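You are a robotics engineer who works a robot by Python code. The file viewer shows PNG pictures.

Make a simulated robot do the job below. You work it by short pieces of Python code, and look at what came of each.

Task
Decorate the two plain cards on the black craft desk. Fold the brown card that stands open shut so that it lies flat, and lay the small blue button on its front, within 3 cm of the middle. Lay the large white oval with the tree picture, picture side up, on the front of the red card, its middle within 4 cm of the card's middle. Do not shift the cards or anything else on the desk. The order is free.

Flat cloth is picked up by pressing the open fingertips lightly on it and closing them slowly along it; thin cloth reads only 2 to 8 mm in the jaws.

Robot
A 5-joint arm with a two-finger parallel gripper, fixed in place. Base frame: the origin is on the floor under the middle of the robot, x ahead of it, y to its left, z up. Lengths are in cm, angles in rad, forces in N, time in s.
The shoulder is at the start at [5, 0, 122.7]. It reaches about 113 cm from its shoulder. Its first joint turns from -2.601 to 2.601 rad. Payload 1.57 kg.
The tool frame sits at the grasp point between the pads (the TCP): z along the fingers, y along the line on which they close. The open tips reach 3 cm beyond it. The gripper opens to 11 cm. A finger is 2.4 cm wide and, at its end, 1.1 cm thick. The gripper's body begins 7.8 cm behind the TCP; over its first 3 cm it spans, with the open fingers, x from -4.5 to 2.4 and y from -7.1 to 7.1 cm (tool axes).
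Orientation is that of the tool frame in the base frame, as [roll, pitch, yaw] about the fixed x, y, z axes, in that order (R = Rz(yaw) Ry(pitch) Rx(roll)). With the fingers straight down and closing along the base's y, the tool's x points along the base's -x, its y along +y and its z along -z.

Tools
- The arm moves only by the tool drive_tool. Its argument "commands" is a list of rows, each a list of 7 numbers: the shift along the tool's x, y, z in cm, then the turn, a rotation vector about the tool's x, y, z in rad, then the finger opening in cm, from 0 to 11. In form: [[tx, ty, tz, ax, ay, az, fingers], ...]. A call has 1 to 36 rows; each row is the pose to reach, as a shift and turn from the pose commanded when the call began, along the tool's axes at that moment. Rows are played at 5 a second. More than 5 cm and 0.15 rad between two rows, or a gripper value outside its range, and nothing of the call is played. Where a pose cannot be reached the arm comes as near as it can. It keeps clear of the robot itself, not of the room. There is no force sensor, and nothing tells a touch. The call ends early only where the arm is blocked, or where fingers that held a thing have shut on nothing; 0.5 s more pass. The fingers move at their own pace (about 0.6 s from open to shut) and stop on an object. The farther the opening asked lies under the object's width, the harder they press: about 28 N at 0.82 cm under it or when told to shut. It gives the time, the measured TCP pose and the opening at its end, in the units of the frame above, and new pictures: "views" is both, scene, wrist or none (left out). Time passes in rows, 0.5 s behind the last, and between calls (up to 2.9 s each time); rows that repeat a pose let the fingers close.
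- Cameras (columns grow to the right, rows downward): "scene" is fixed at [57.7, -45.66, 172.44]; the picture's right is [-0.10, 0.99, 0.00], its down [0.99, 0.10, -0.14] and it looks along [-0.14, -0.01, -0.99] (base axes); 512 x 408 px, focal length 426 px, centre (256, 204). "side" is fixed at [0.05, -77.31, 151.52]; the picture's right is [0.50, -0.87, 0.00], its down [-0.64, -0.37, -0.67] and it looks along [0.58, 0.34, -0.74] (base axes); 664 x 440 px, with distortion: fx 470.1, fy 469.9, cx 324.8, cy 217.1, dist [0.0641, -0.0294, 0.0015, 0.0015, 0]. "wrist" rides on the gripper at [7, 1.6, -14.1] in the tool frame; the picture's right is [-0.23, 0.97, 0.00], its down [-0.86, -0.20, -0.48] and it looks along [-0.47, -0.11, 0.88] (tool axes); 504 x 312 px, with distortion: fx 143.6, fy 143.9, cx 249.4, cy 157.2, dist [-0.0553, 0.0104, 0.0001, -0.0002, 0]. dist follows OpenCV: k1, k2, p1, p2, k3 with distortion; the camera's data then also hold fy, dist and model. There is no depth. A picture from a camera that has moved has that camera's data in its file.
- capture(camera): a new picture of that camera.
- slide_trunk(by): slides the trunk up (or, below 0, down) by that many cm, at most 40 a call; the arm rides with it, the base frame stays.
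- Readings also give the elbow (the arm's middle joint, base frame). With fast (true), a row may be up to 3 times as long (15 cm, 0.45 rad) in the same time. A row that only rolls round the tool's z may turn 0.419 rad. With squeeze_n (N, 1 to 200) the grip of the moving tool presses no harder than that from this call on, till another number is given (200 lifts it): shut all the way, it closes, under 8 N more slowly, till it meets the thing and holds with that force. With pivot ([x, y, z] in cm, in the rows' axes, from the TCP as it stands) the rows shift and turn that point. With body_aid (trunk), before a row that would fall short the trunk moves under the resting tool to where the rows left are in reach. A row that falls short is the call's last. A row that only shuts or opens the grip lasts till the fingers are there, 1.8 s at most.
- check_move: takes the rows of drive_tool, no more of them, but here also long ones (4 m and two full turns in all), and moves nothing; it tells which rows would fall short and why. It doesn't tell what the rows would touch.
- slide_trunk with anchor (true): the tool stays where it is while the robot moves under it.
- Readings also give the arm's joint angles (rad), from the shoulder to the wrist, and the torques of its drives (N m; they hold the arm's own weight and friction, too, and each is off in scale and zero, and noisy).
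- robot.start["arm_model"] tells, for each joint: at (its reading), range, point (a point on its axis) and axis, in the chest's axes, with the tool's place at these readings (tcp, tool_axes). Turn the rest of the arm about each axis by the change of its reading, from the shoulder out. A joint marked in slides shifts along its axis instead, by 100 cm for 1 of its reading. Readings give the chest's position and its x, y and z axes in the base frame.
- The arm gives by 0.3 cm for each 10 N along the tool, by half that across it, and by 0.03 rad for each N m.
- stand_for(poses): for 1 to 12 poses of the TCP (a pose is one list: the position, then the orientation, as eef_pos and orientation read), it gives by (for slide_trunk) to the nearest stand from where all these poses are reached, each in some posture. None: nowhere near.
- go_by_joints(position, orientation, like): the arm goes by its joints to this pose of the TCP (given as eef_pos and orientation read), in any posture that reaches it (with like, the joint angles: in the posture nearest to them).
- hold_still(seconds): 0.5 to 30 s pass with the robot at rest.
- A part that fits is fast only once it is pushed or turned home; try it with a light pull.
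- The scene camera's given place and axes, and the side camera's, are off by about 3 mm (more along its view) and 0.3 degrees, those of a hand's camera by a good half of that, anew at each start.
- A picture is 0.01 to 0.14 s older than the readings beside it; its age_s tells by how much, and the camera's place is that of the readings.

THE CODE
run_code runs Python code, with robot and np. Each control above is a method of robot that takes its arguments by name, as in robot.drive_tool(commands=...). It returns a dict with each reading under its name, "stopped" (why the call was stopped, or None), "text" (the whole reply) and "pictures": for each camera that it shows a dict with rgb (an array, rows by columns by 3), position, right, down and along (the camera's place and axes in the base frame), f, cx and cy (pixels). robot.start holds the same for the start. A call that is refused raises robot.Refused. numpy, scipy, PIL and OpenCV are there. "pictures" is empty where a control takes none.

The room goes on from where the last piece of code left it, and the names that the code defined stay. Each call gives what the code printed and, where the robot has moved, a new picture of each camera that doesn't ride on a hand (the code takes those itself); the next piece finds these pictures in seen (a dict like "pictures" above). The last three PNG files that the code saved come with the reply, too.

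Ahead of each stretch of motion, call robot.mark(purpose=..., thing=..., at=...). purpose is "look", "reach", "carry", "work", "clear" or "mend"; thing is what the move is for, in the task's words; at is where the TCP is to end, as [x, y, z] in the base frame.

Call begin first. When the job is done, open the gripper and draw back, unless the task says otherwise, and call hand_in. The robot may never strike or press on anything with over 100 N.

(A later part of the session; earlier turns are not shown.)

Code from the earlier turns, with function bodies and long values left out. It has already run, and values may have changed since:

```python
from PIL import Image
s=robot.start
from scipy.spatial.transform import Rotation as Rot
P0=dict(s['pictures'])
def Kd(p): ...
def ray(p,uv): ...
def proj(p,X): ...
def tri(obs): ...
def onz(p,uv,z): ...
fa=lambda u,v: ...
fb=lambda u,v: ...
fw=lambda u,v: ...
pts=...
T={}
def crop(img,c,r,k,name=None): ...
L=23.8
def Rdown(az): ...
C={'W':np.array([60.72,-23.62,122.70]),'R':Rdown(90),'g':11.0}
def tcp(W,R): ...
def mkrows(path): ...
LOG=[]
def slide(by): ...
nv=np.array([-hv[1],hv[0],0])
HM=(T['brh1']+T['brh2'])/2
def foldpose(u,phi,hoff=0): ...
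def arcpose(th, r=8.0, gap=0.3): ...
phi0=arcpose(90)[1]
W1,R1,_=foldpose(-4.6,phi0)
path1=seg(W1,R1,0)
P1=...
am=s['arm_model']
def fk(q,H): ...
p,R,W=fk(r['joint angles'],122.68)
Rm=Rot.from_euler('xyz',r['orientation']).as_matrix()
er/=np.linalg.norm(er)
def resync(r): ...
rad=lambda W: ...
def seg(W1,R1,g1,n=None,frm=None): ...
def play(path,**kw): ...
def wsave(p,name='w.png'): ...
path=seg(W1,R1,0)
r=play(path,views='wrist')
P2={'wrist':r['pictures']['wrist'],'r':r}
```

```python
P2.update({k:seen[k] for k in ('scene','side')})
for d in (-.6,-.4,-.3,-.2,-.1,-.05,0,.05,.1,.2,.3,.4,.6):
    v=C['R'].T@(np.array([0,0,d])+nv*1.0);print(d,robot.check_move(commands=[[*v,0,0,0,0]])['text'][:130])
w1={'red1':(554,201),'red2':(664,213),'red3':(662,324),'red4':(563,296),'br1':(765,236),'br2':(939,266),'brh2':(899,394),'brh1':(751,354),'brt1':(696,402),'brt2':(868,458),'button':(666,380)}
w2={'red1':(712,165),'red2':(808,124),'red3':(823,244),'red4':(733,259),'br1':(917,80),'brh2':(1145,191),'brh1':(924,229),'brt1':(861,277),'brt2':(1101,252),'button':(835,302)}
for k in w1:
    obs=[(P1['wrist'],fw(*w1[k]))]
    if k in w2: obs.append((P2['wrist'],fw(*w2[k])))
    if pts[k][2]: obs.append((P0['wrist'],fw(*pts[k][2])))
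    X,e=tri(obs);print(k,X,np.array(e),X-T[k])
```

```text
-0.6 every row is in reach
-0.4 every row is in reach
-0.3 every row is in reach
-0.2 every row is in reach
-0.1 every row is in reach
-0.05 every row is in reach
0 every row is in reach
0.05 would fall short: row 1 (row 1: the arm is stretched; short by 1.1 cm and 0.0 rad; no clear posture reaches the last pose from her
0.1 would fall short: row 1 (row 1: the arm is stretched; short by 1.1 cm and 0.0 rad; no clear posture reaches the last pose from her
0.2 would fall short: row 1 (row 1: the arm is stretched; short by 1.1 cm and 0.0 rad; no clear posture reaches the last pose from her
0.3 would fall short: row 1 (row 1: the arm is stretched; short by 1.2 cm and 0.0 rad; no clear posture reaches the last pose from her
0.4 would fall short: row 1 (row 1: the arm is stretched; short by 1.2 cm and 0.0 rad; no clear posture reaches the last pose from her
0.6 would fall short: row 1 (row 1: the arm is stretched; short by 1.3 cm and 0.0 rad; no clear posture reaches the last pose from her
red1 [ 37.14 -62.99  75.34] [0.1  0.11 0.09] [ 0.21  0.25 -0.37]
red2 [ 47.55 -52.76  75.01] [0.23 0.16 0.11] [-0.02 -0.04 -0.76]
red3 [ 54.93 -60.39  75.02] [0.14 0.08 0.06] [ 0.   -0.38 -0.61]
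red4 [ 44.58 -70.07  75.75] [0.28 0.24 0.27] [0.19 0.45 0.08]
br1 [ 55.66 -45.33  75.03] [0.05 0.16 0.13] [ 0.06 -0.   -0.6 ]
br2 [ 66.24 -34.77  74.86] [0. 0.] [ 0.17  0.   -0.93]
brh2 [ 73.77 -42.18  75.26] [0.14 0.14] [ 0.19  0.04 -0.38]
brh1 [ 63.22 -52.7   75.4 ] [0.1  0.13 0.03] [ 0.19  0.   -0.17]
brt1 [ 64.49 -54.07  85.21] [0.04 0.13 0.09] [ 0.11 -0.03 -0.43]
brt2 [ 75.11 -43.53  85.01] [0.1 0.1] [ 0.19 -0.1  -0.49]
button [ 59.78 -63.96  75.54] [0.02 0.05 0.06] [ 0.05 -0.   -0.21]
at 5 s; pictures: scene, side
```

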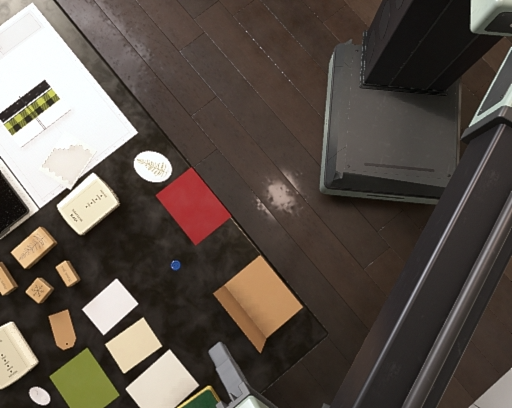

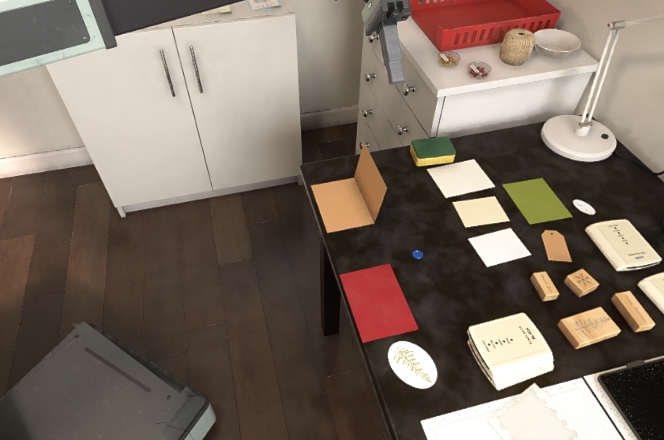

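```python
def okpath(path): return robot.check_move(commands=mkrows(path))['text']
def dz(path,d,ramp=1): return [(W+[0,0,d*min(1,(i+1)/ramp)],R,g) for i,(W,R,g) in enumerate(path)]
for d in (-1.5,-1.2,-1,-.9,-.8,-.7):
    v=C['R'].T@(np.array([0,0,d])+nv*1.0);print(d,robot.check_move(commands=[[*v,0,0,0,0]])['text'][:130])
test=[foldpose(u,phi0) for u in (-4,-3,-2)]+[foldpose(*arcpose(t)) for t in (90,80,70,60,50,40,32,25,18,12,8,5)]+[foldpose(6.8,p) for p in (.15,.08,0)]
for d in (-1,-.8,-.6,-.5,-.4,-.3,-.2,-.15,-.1,-.05,0,.05):
    print(d,okpath(dz(test,d))[:150])
```

```text
-1.5 would fall short: row 1 (row 1: the arm is stretched; short by 1.3 cm and 0.0 rad; no clear posture reaches the last pose from her
-1.2 would fall short: row 1 (row 1: the arm is stretched; short by 0.9 cm and 0.0 rad; no clear posture reaches the last pose from her
-1 would fall short: row 1 (row 1: the arm is stretched; short by 0.8 cm and 0.0 rad; no clear posture reaches the last pose from her
-0.9 would fall short: row 1 (row 1: the arm is stretched; short by 0.7 cm and 0.0 rad; no clear posture reaches the last pose from her
-0.8 would fall short: row 1 (row 1: the arm is stretched; short by 0.6 cm and 0.0 rad; no clear posture reaches the last pose from her
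-0.7 would fall short: row 1 (row 1: the arm is stretched; short by 0.5 cm and 0.0 rad; no clear posture reaches the last pose from her
-1 would fall short: row 1, 2, 3, 4, 5, 6, 7, 8, 9, 10, 11, 12, 13, 14, 15, 16, 17, 18 (row 1: the arm is stretched; short by 0.7 cm and 0.0 rad; no clea
-0.8 would fall short: row 1, 2, 3, 4, 5, 6, 7, 8, 9, 10, 11, 12, 13, 14, 15, 16, 17, 18 (row 1: the arm is stretched; short by 0.5 cm and 0.0 rad; no clea
-0.6 would fall short: row 5, 6, 7, 9, 10, 11, 12 (row 5: the arm can't take that pose from this posture; short by 1.5 cm and 0.0 rad; no clear posture rea
-0.5 every row is in reach
-0.4 every row is in reach
-0.3 every row is in reach
-0.2 every row is in reach
-0.15 would fall short: row 16, 17, 18 (row 16: the arm can't take that pose from this posture; short by 0.2 cm and 0.07 rad; no clear posture reaches the l
-0.1 would fall short: row 14, 15, 16, 17, 18 (row 14: the arm can't take that pose from this posture; short by 0.4 cm and 0.07 rad; no clear posture reach
-0.05 would fall short: row 13, 14, 15, 16, 17, 18 (row 13: the arm can't take that pose from this posture; short by 0.6 cm and 0.087 rad; no clear posture 
0 would fall short: row 2, 12, 13, 14, 15, 16, 17, 18 (row 2: the arm is stretched; short by 1.1 cm and 0.0 rad; no clear posture reaches the last pose 
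0.05 would fall short: row 1, 2, 3, 4, 8, 10, 11, 12, 13, 14, 15, 16, 17, 18 (row 1: the arm is stretched; short by 0.7 cm and 0.0 rad; no clear posture re
at 5 s; pictures: scene, side
```

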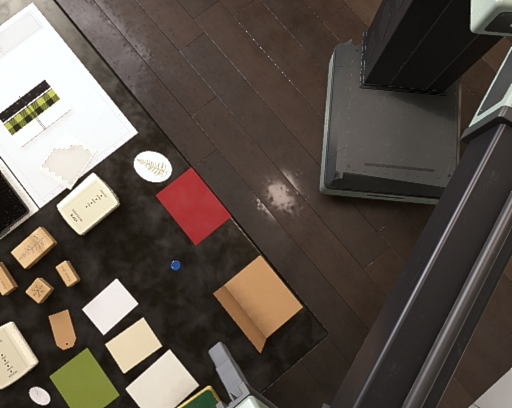

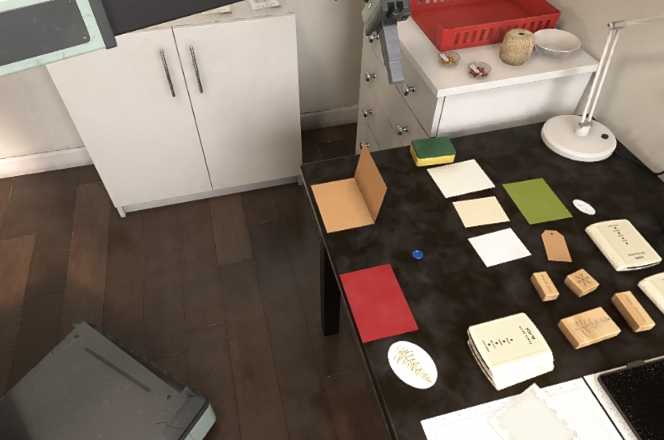

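```python
r=slide(-20.4)
P3={'wrist':robot.capture(camera='wrist')['pictures']['wrist'],'r':r};wsave(P3['wrist'])
```

```text
t: 7.5
eef_pos: [73.02, -49.21, 86.2]
orientation: [-2.317, 0.003, 2.361]
gripper_width: 0.01
joint angles: [0.429, 0.0, 0.0, 0.363, -0.794, -1.826, 0.244]
joint torques: [0.25, -0.02, -0.03, -0.11, -0.74, -0.2, 0.0]
elbow: [76.29, -32.62, 102.36]
trunk travel left (down, up): [-51.8, 45.2]
chest position: [-0.06, -0.05, 102.27]
chest axes: [[1.0, 0.0, -0.0001], [0.0, 1.0, 0.0], [0.0001, 0.0, 1.0]]
cmd tcp [ 73.11 -49.16  86.05] stopped None
at 8 s; pictures: scene, side, w.png
```

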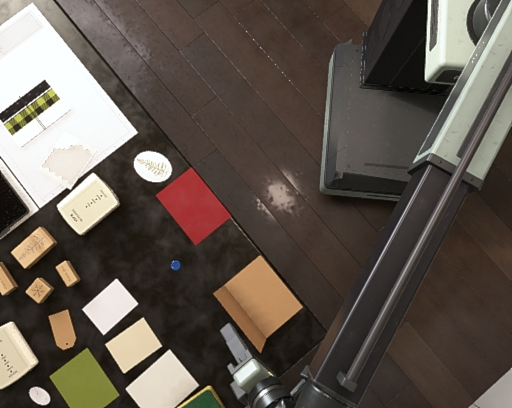

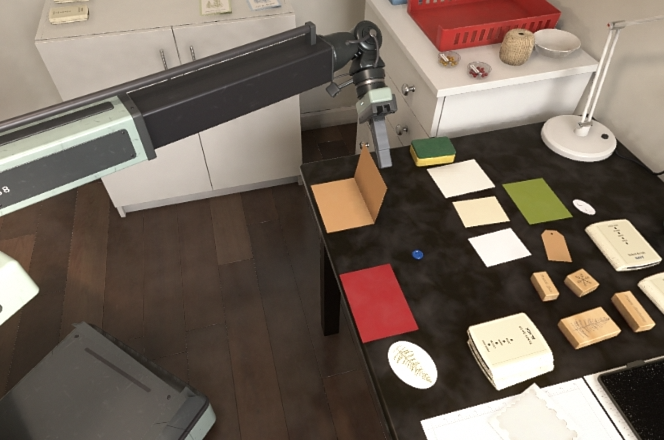

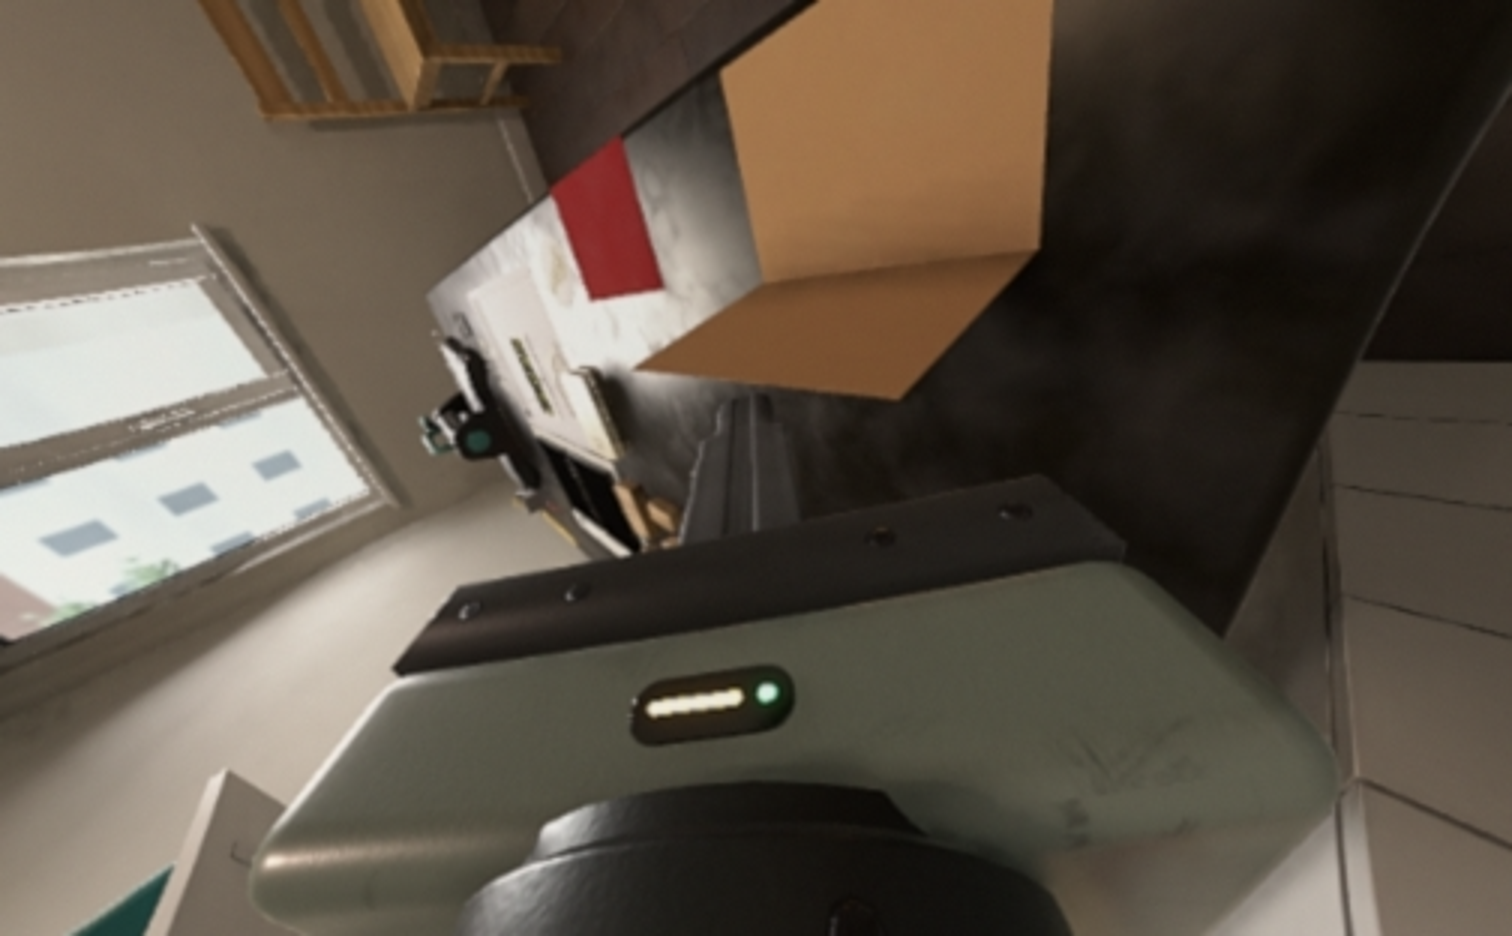

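```python
P3.update({k:seen[k] for k in ('scene','side')})
def centre(path):
    ds=np.arange(-.6,.61,.1)
    g0=[d for d in ds if okpath(dz(path[:2],d)).startswith('every')]
    d0=float(np.mean(g0)) if g0 else 0.
    pp=[tcp(C['W'],C['R'])]+[tcp(W,R) for W,R,g in path];ww=[C['W']]+[W for W,R,g in path]
    sl=np.cumsum([np.linalg.norm(pp[i+1]-pp[i])+np.linalg.norm(ww[i+1]-ww[i])+1e-6 for i in range(len(path))]);sl/=sl[-1]
    mk=lambda d:[(W+[0,0,d0+d*t],R,g) for t,(W,R,g) in zip(sl,path)]
    g1=[d for d in ds if okpath(mk(d)).startswith('every')]
    print('windows',np.array(g0),np.array(g1))
    assert g1, okpath(mk(0))
    return mk(float(np.mean(g1)))
def go(path,**kw):
    H=C['W'][2];r=play(centre(path),**kw);C['W'][2]=H;return r
HM=HM+np.array([0.12,0,0])
path=[foldpose(u,phi0) for u in (-4.3,-3.8,-3.3,-2.8,-2.3,-1.8)]+[foldpose(*arcpose(t)) for t in (90,85,80,75,70,65,61)]
robot.mark(purpose='work',thing='brown card',at=[float(v) for v in tcp(*foldpose(6.8,0)[:2])])
r=go(path,views='wrist');wsave(r['pictures']['wrist'])
```

```text
windows [-0.3 -0.2 -0.1 -0.   0.1  0.2  0.3] [-0.3 -0.2 -0.1 -0.   0.1  0.2  0.3]
t: 10.5
eef_pos: [68.03, -44.17, 85.19]
orientation: [-2.372, 0.007, 2.359]
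gripper_width: 0.01
joint angles: [0.408, 0.0, 0.0, 0.293, -0.735, -1.824, 0.278]
joint torques: [0.36, -0.01, -0.03, 0.55, -0.7, -0.2, 0.02]
elbow: [70.51, -28.21, 102.25]
joints allow a turn about the tool's z of: [2.618, -0.175]
trunk travel left (down, up): [-51.8, 45.2]
chest position: [-0.07, -0.05, 102.25]
chest axes: [[1.0, 0.0, 0.0], [0.0, 1.0, 0.0], [0.0, 0.0, 1.0]]
cmd tcp [ 67.99 -44.1   85.12] [-2.377, 0.0, 2.358] stopped None
at 10 s; pictures: scene, side, w.png
```

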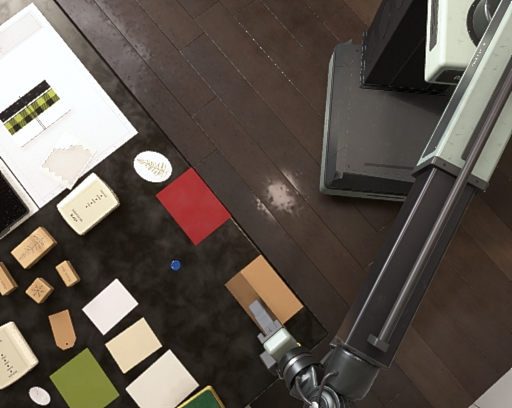

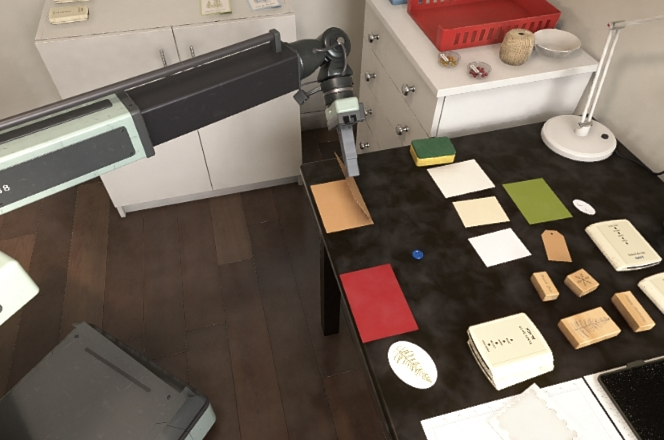

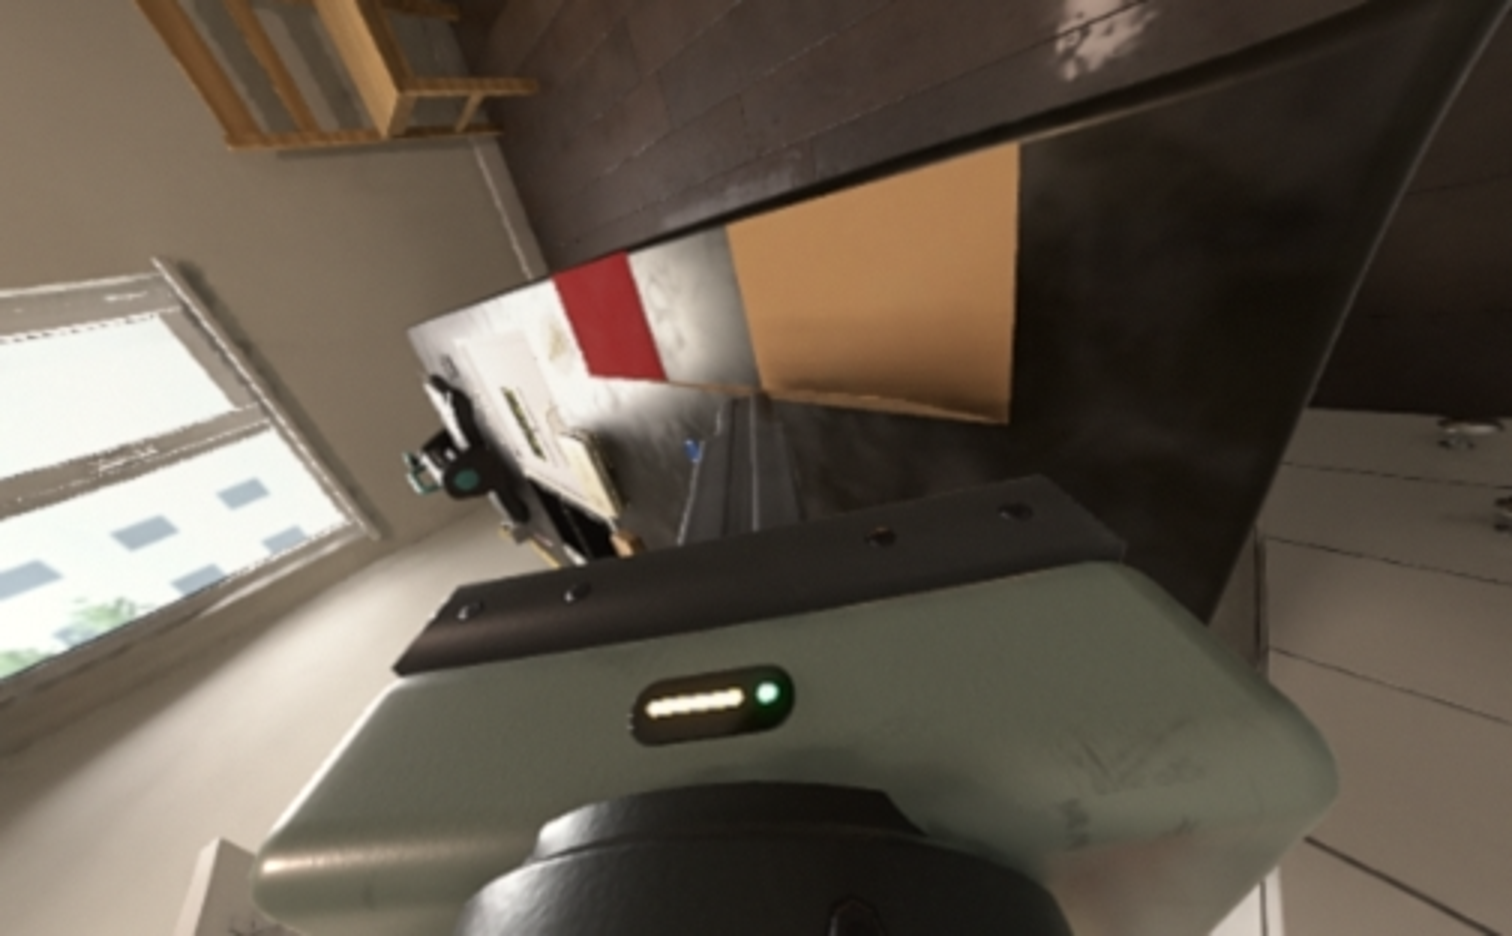

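```python
P4={'wrist':r['pictures']['wrist'],'r':r,**{k:seen[k] for k in ('scene','side')}}
path=[foldpose(*arcpose(t)) for t in (58,53,47,41,35,30,25,20.5,16.5,13,10,7.5,5.5)]+[foldpose(6.8,p) for p in (.175,.12,.07,.03,0)]
r=go(path,views='wrist');wsave(r['pictures']['wrist'])
```

```text
windows [-0.3 -0.2 -0.1 -0.   0.1  0.2] [-0.3 -0.2 -0.1 -0.   0.1]
t: 14.6
eef_pos: [63.74, -42.86, 78.49]
orientation: [-3.137, 0.006, 2.359]
gripper_width: 0.01
joint angles: [0.63, 0.0, 0.0, 0.206, -0.005, -1.567, 0.155]
joint torques: [0.02, -0.03, -0.03, 0.29, -0.02, -0.02, 0.03]
elbow: [55.6, -36.68, 102.58]
joints allow a turn about the tool's z of: [2.793, -3.142]
trunk travel left (down, up): [-51.8, 45.2]
chest position: [-0.06, -0.05, 102.24]
chest axes: [[1.0, 0.0, -0.0001], [0.0, 1.0, 0.0], [0.0001, 0.0, 1.0]]
cmd tcp [ 63.61 -42.66  78.35] [3.142, 0.0, 2.358] stopped None
at 15 s; pictures: scene, side, w.png
```

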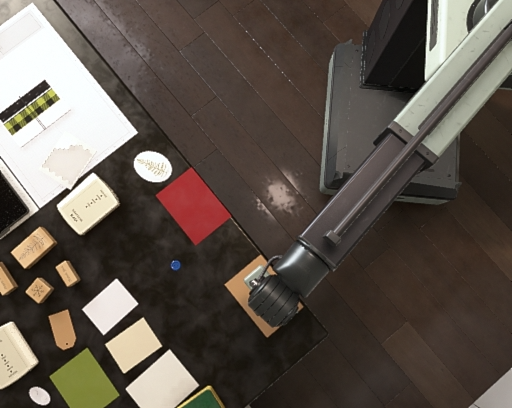

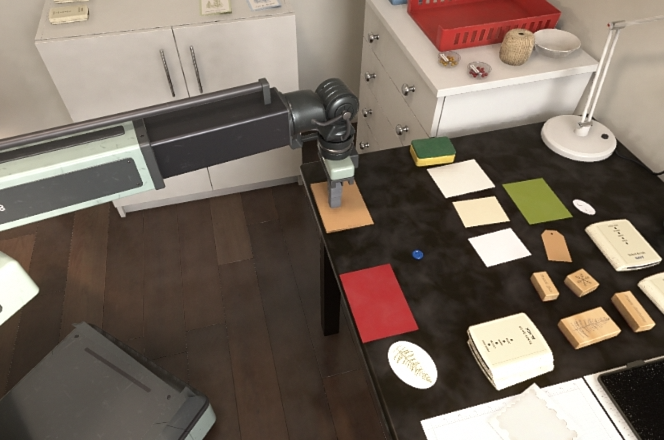

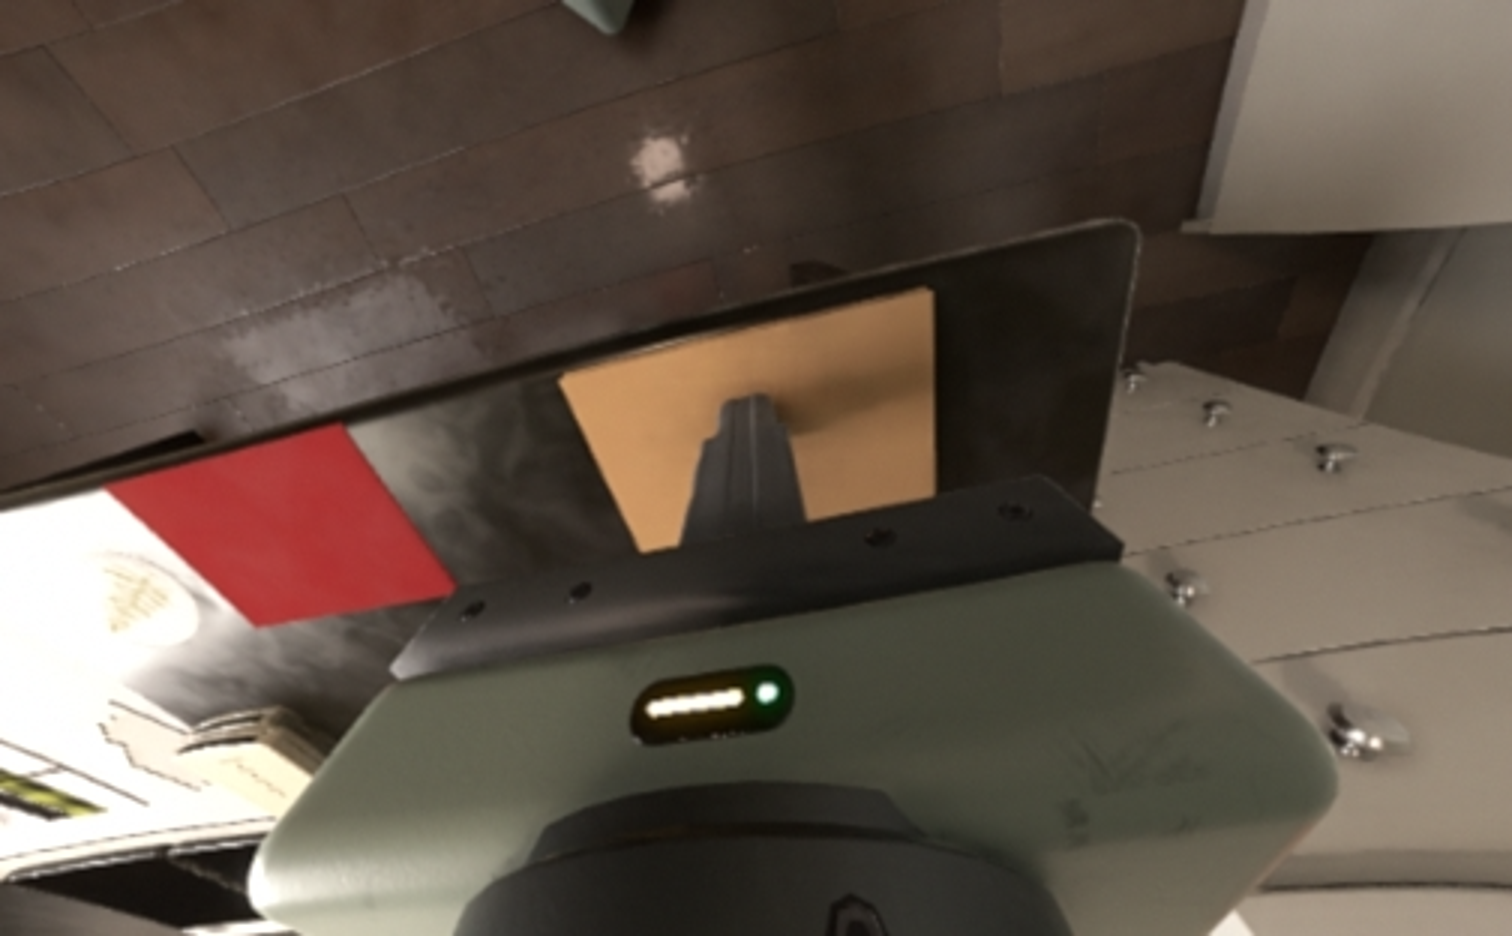

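```python
P5={'wrist':r['pictures']['wrist'],'r':r,**{k:seen[k] for k in ('scene','side')}}
def zoom(p,box,k,name): Image.fromarray(p['rgb']).crop(box).resize(((box[2]-box[0])*k,(box[3]-box[1])*k),Image.BICUBIC).save(name)
zoom(P5['wrist'],(175,80,325,190),10,'w.png');zoom(P5['side'],(295,160,395,245),12,'b.png')
def toolpts(r,X):
    return np.array(r['eef_pos'])+np.atleast_2d(X)@Rot.from_euler('xyz',r['orientation']).as_matrix().T
print((proj(P5['wrist'],toolpts(r,[[1.2,-1.1,3],[1.2,0,3],[1.2,1.1,3]]))+.5-[175,80])*10)
print((proj(P5['side'],toolpts(r,[[1.2,-1.1,3],[-1.2,-1.1,3],[1.2,1.1,3]]))+.5-[295,160])*12)
```

```text
[[655.55 569.92]
 [740.32 551.03]
 [826.2  531.98]]
[[431.43 597.98]
 [556.39 572.78]
 [399.88 515.33]]
at 15 s; pictures: w.png, b.png
```

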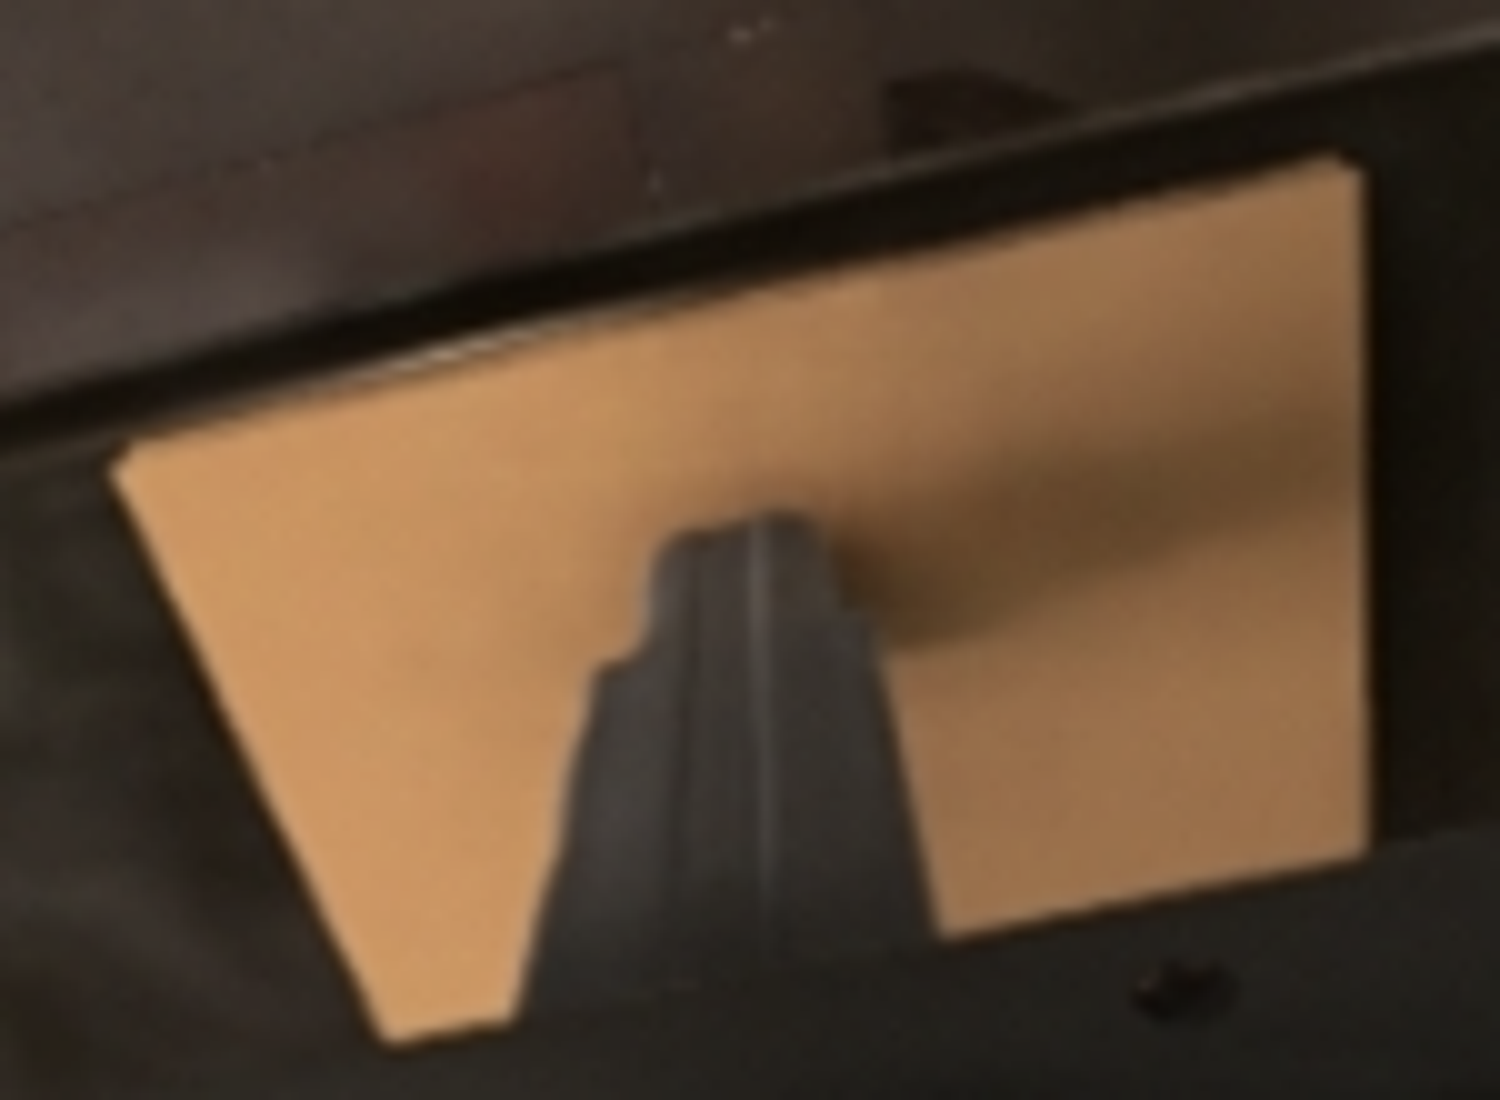

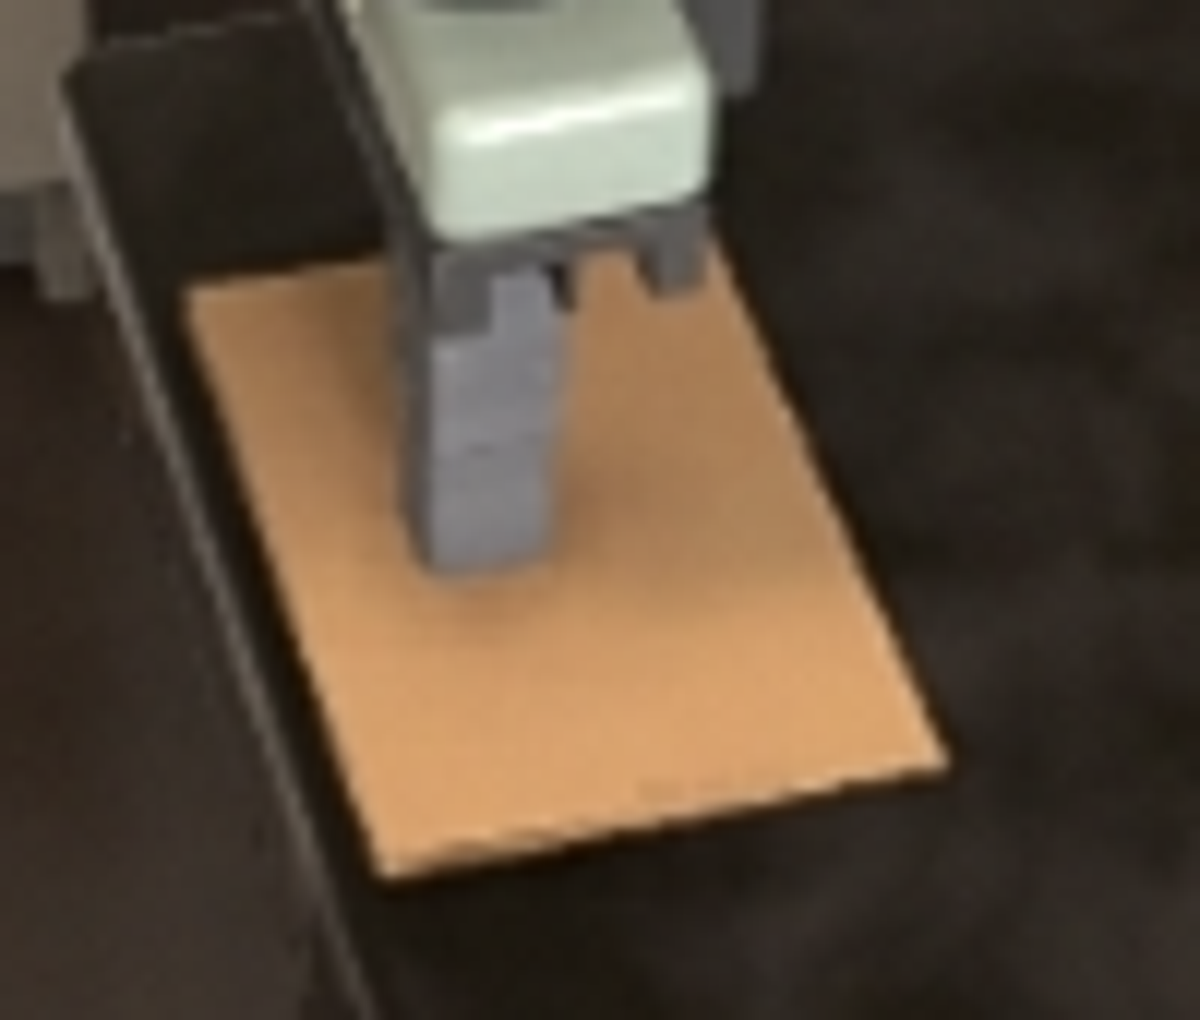

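```python
r=slide(-0.6)
P6={'wrist':robot.capture(camera='wrist')['pictures']['wrist'],'side':robot.capture(camera='side')['pictures']['side'],'r':r}
zoom(P6['wrist'],(175,80,325,190),10,'w.png');zoom(P6['side'],(295,160,395,245),12,'b.png')
```

```text
t: 15.2
eef_pos: [63.54, -42.89, 78.0]
orientation: [-3.138, 0.009, 2.358]
gripper_width: 0.01
joint angles: [0.63, 0.0, 0.0, 0.206, -0.005, -1.566, 0.155]
joint torques: [0.18, -0.01, 0.0, -1.14, 0.04, -0.48, 0.0]
elbow: [55.85, -36.85, 101.65]
trunk travel left (down, up): [-51.2, 45.8]
chest position: [-0.14, 0.12, 101.79]
chest axes: [[1.0, 0.0, 0.0009], [0.0, 1.0, -0.0006], [-0.0009, 0.0006, 1.0]]
cmd tcp [ 63.61 -42.66  77.9 ] stopped None
at 15 s; pictures: scene, side, w.png, b.png
```

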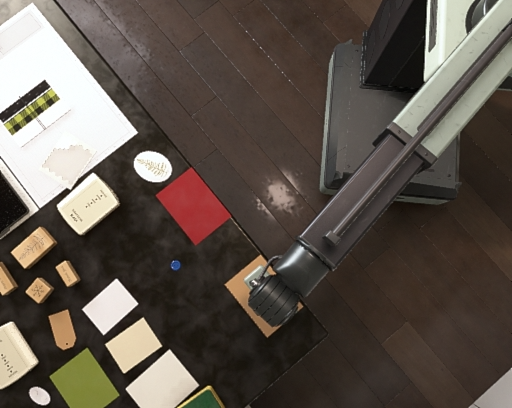

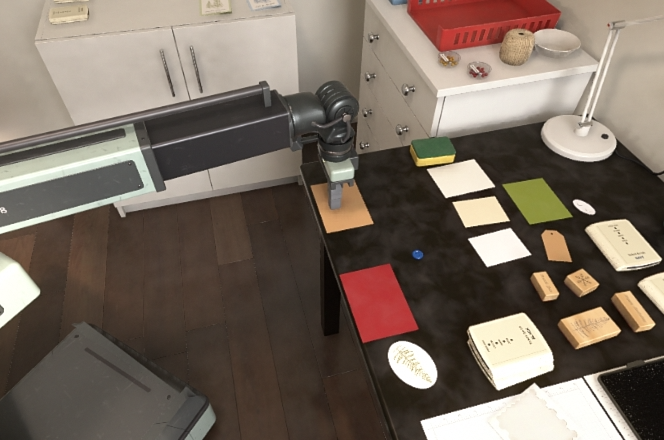

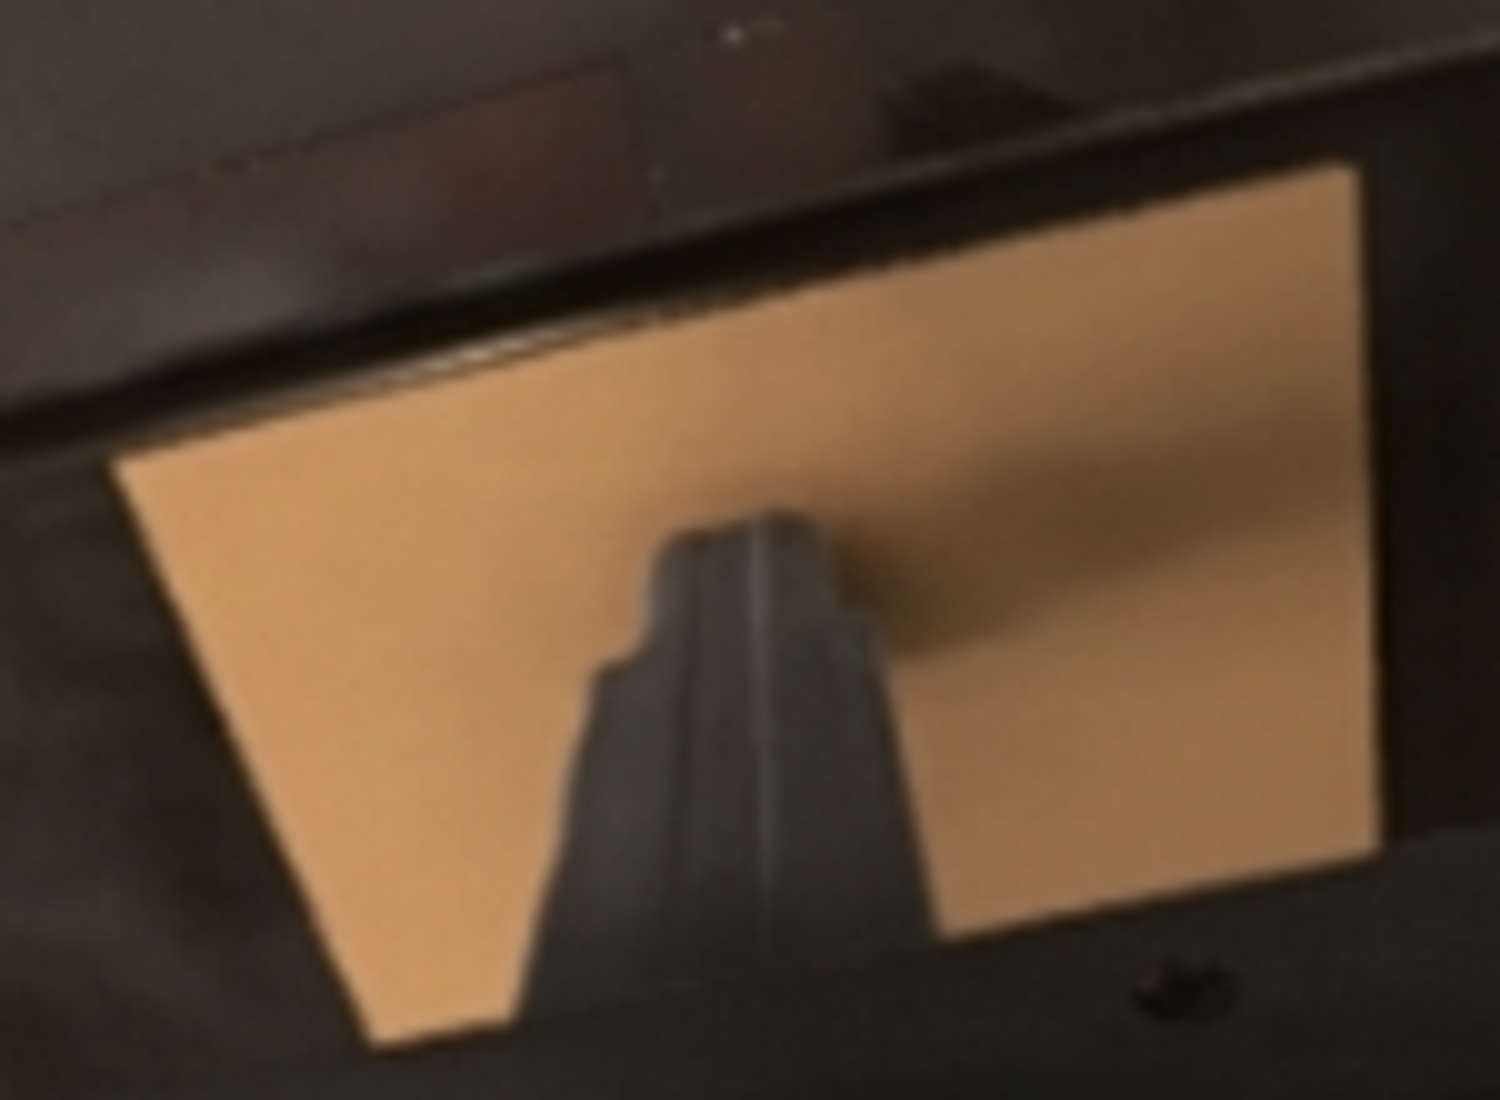

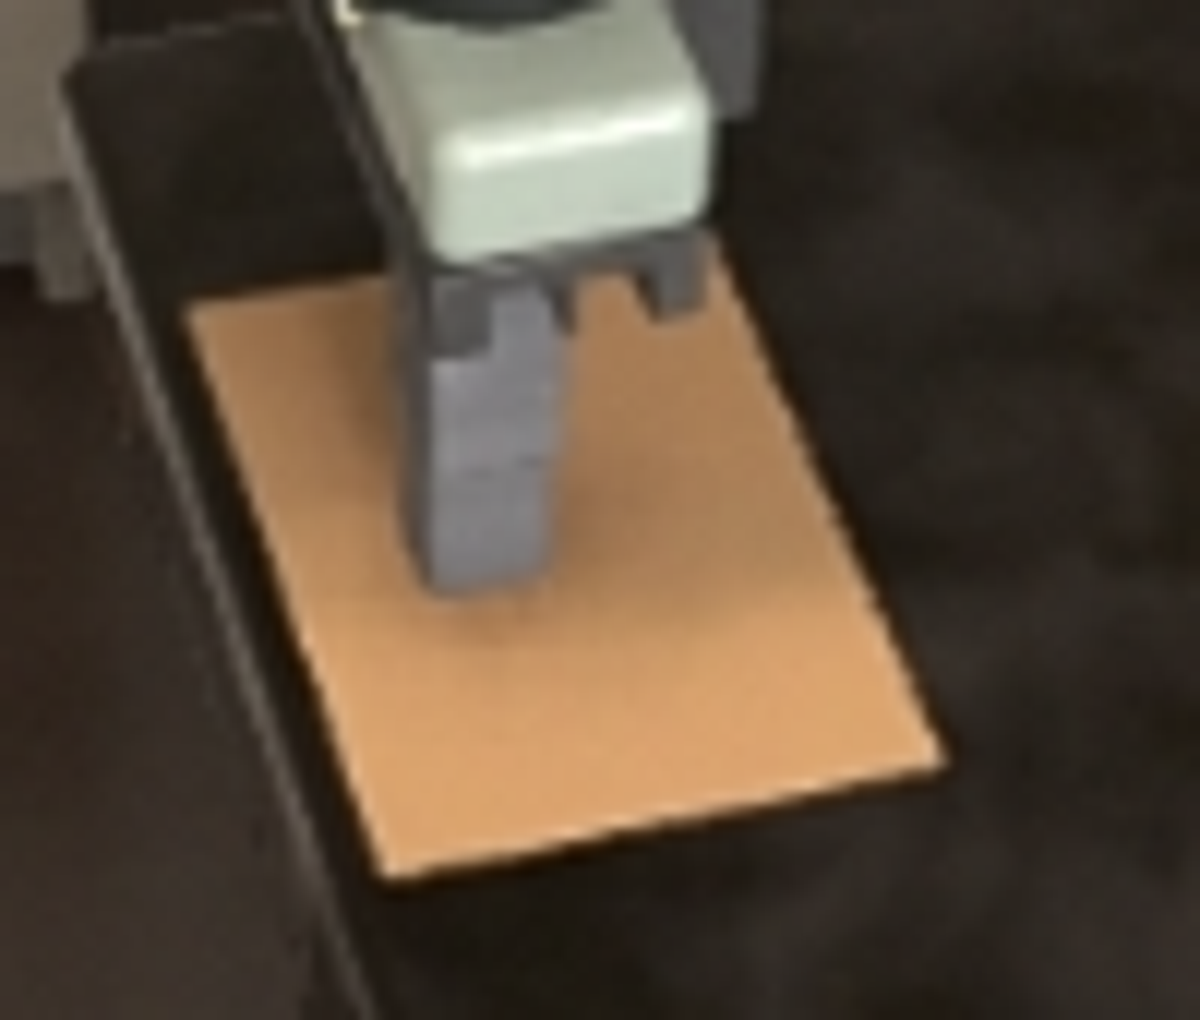

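```python
robot.mark(purpose='clear',thing='brown card',at=[63.6,-42.8,82.4])
r=slide(4.5)
def snap(r):
    return {'r':r,**{c:robot.capture(camera=c)['pictures'][c] for c in ('wrist','side','scene')}}
P7=snap(r)
zoom(P7['wrist'],(175,80,325,190),10,'w.png');zoom(P7['side'],(295,160,395,245),12,'b.png')
```

```text
t: 16.2
eef_pos: [63.67, -42.95, 82.56]
orientation: [-3.138, 0.005, 2.358]
gripper_width: 0.01
joint angles: [0.63, 0.0, 0.0, 0.206, -0.005, -1.567, 0.155]
joint torques: [-0.27, 0.0, -0.02, -0.26, -0.03, -0.03, 0.01]
elbow: [55.62, -37.18, 106.08]
trunk travel left (down, up): [-55.7, 41.3]
chest position: [0.03, 0.12, 106.23]
chest axes: [[1.0, 0.0, 0.0], [0.0, 1.0, 0.0], [0.0, 0.0, 1.0]]
cmd tcp [ 63.61 -42.66  82.4 ] stopped None
at 16 s; pictures: scene, side, w.png, b.png
```

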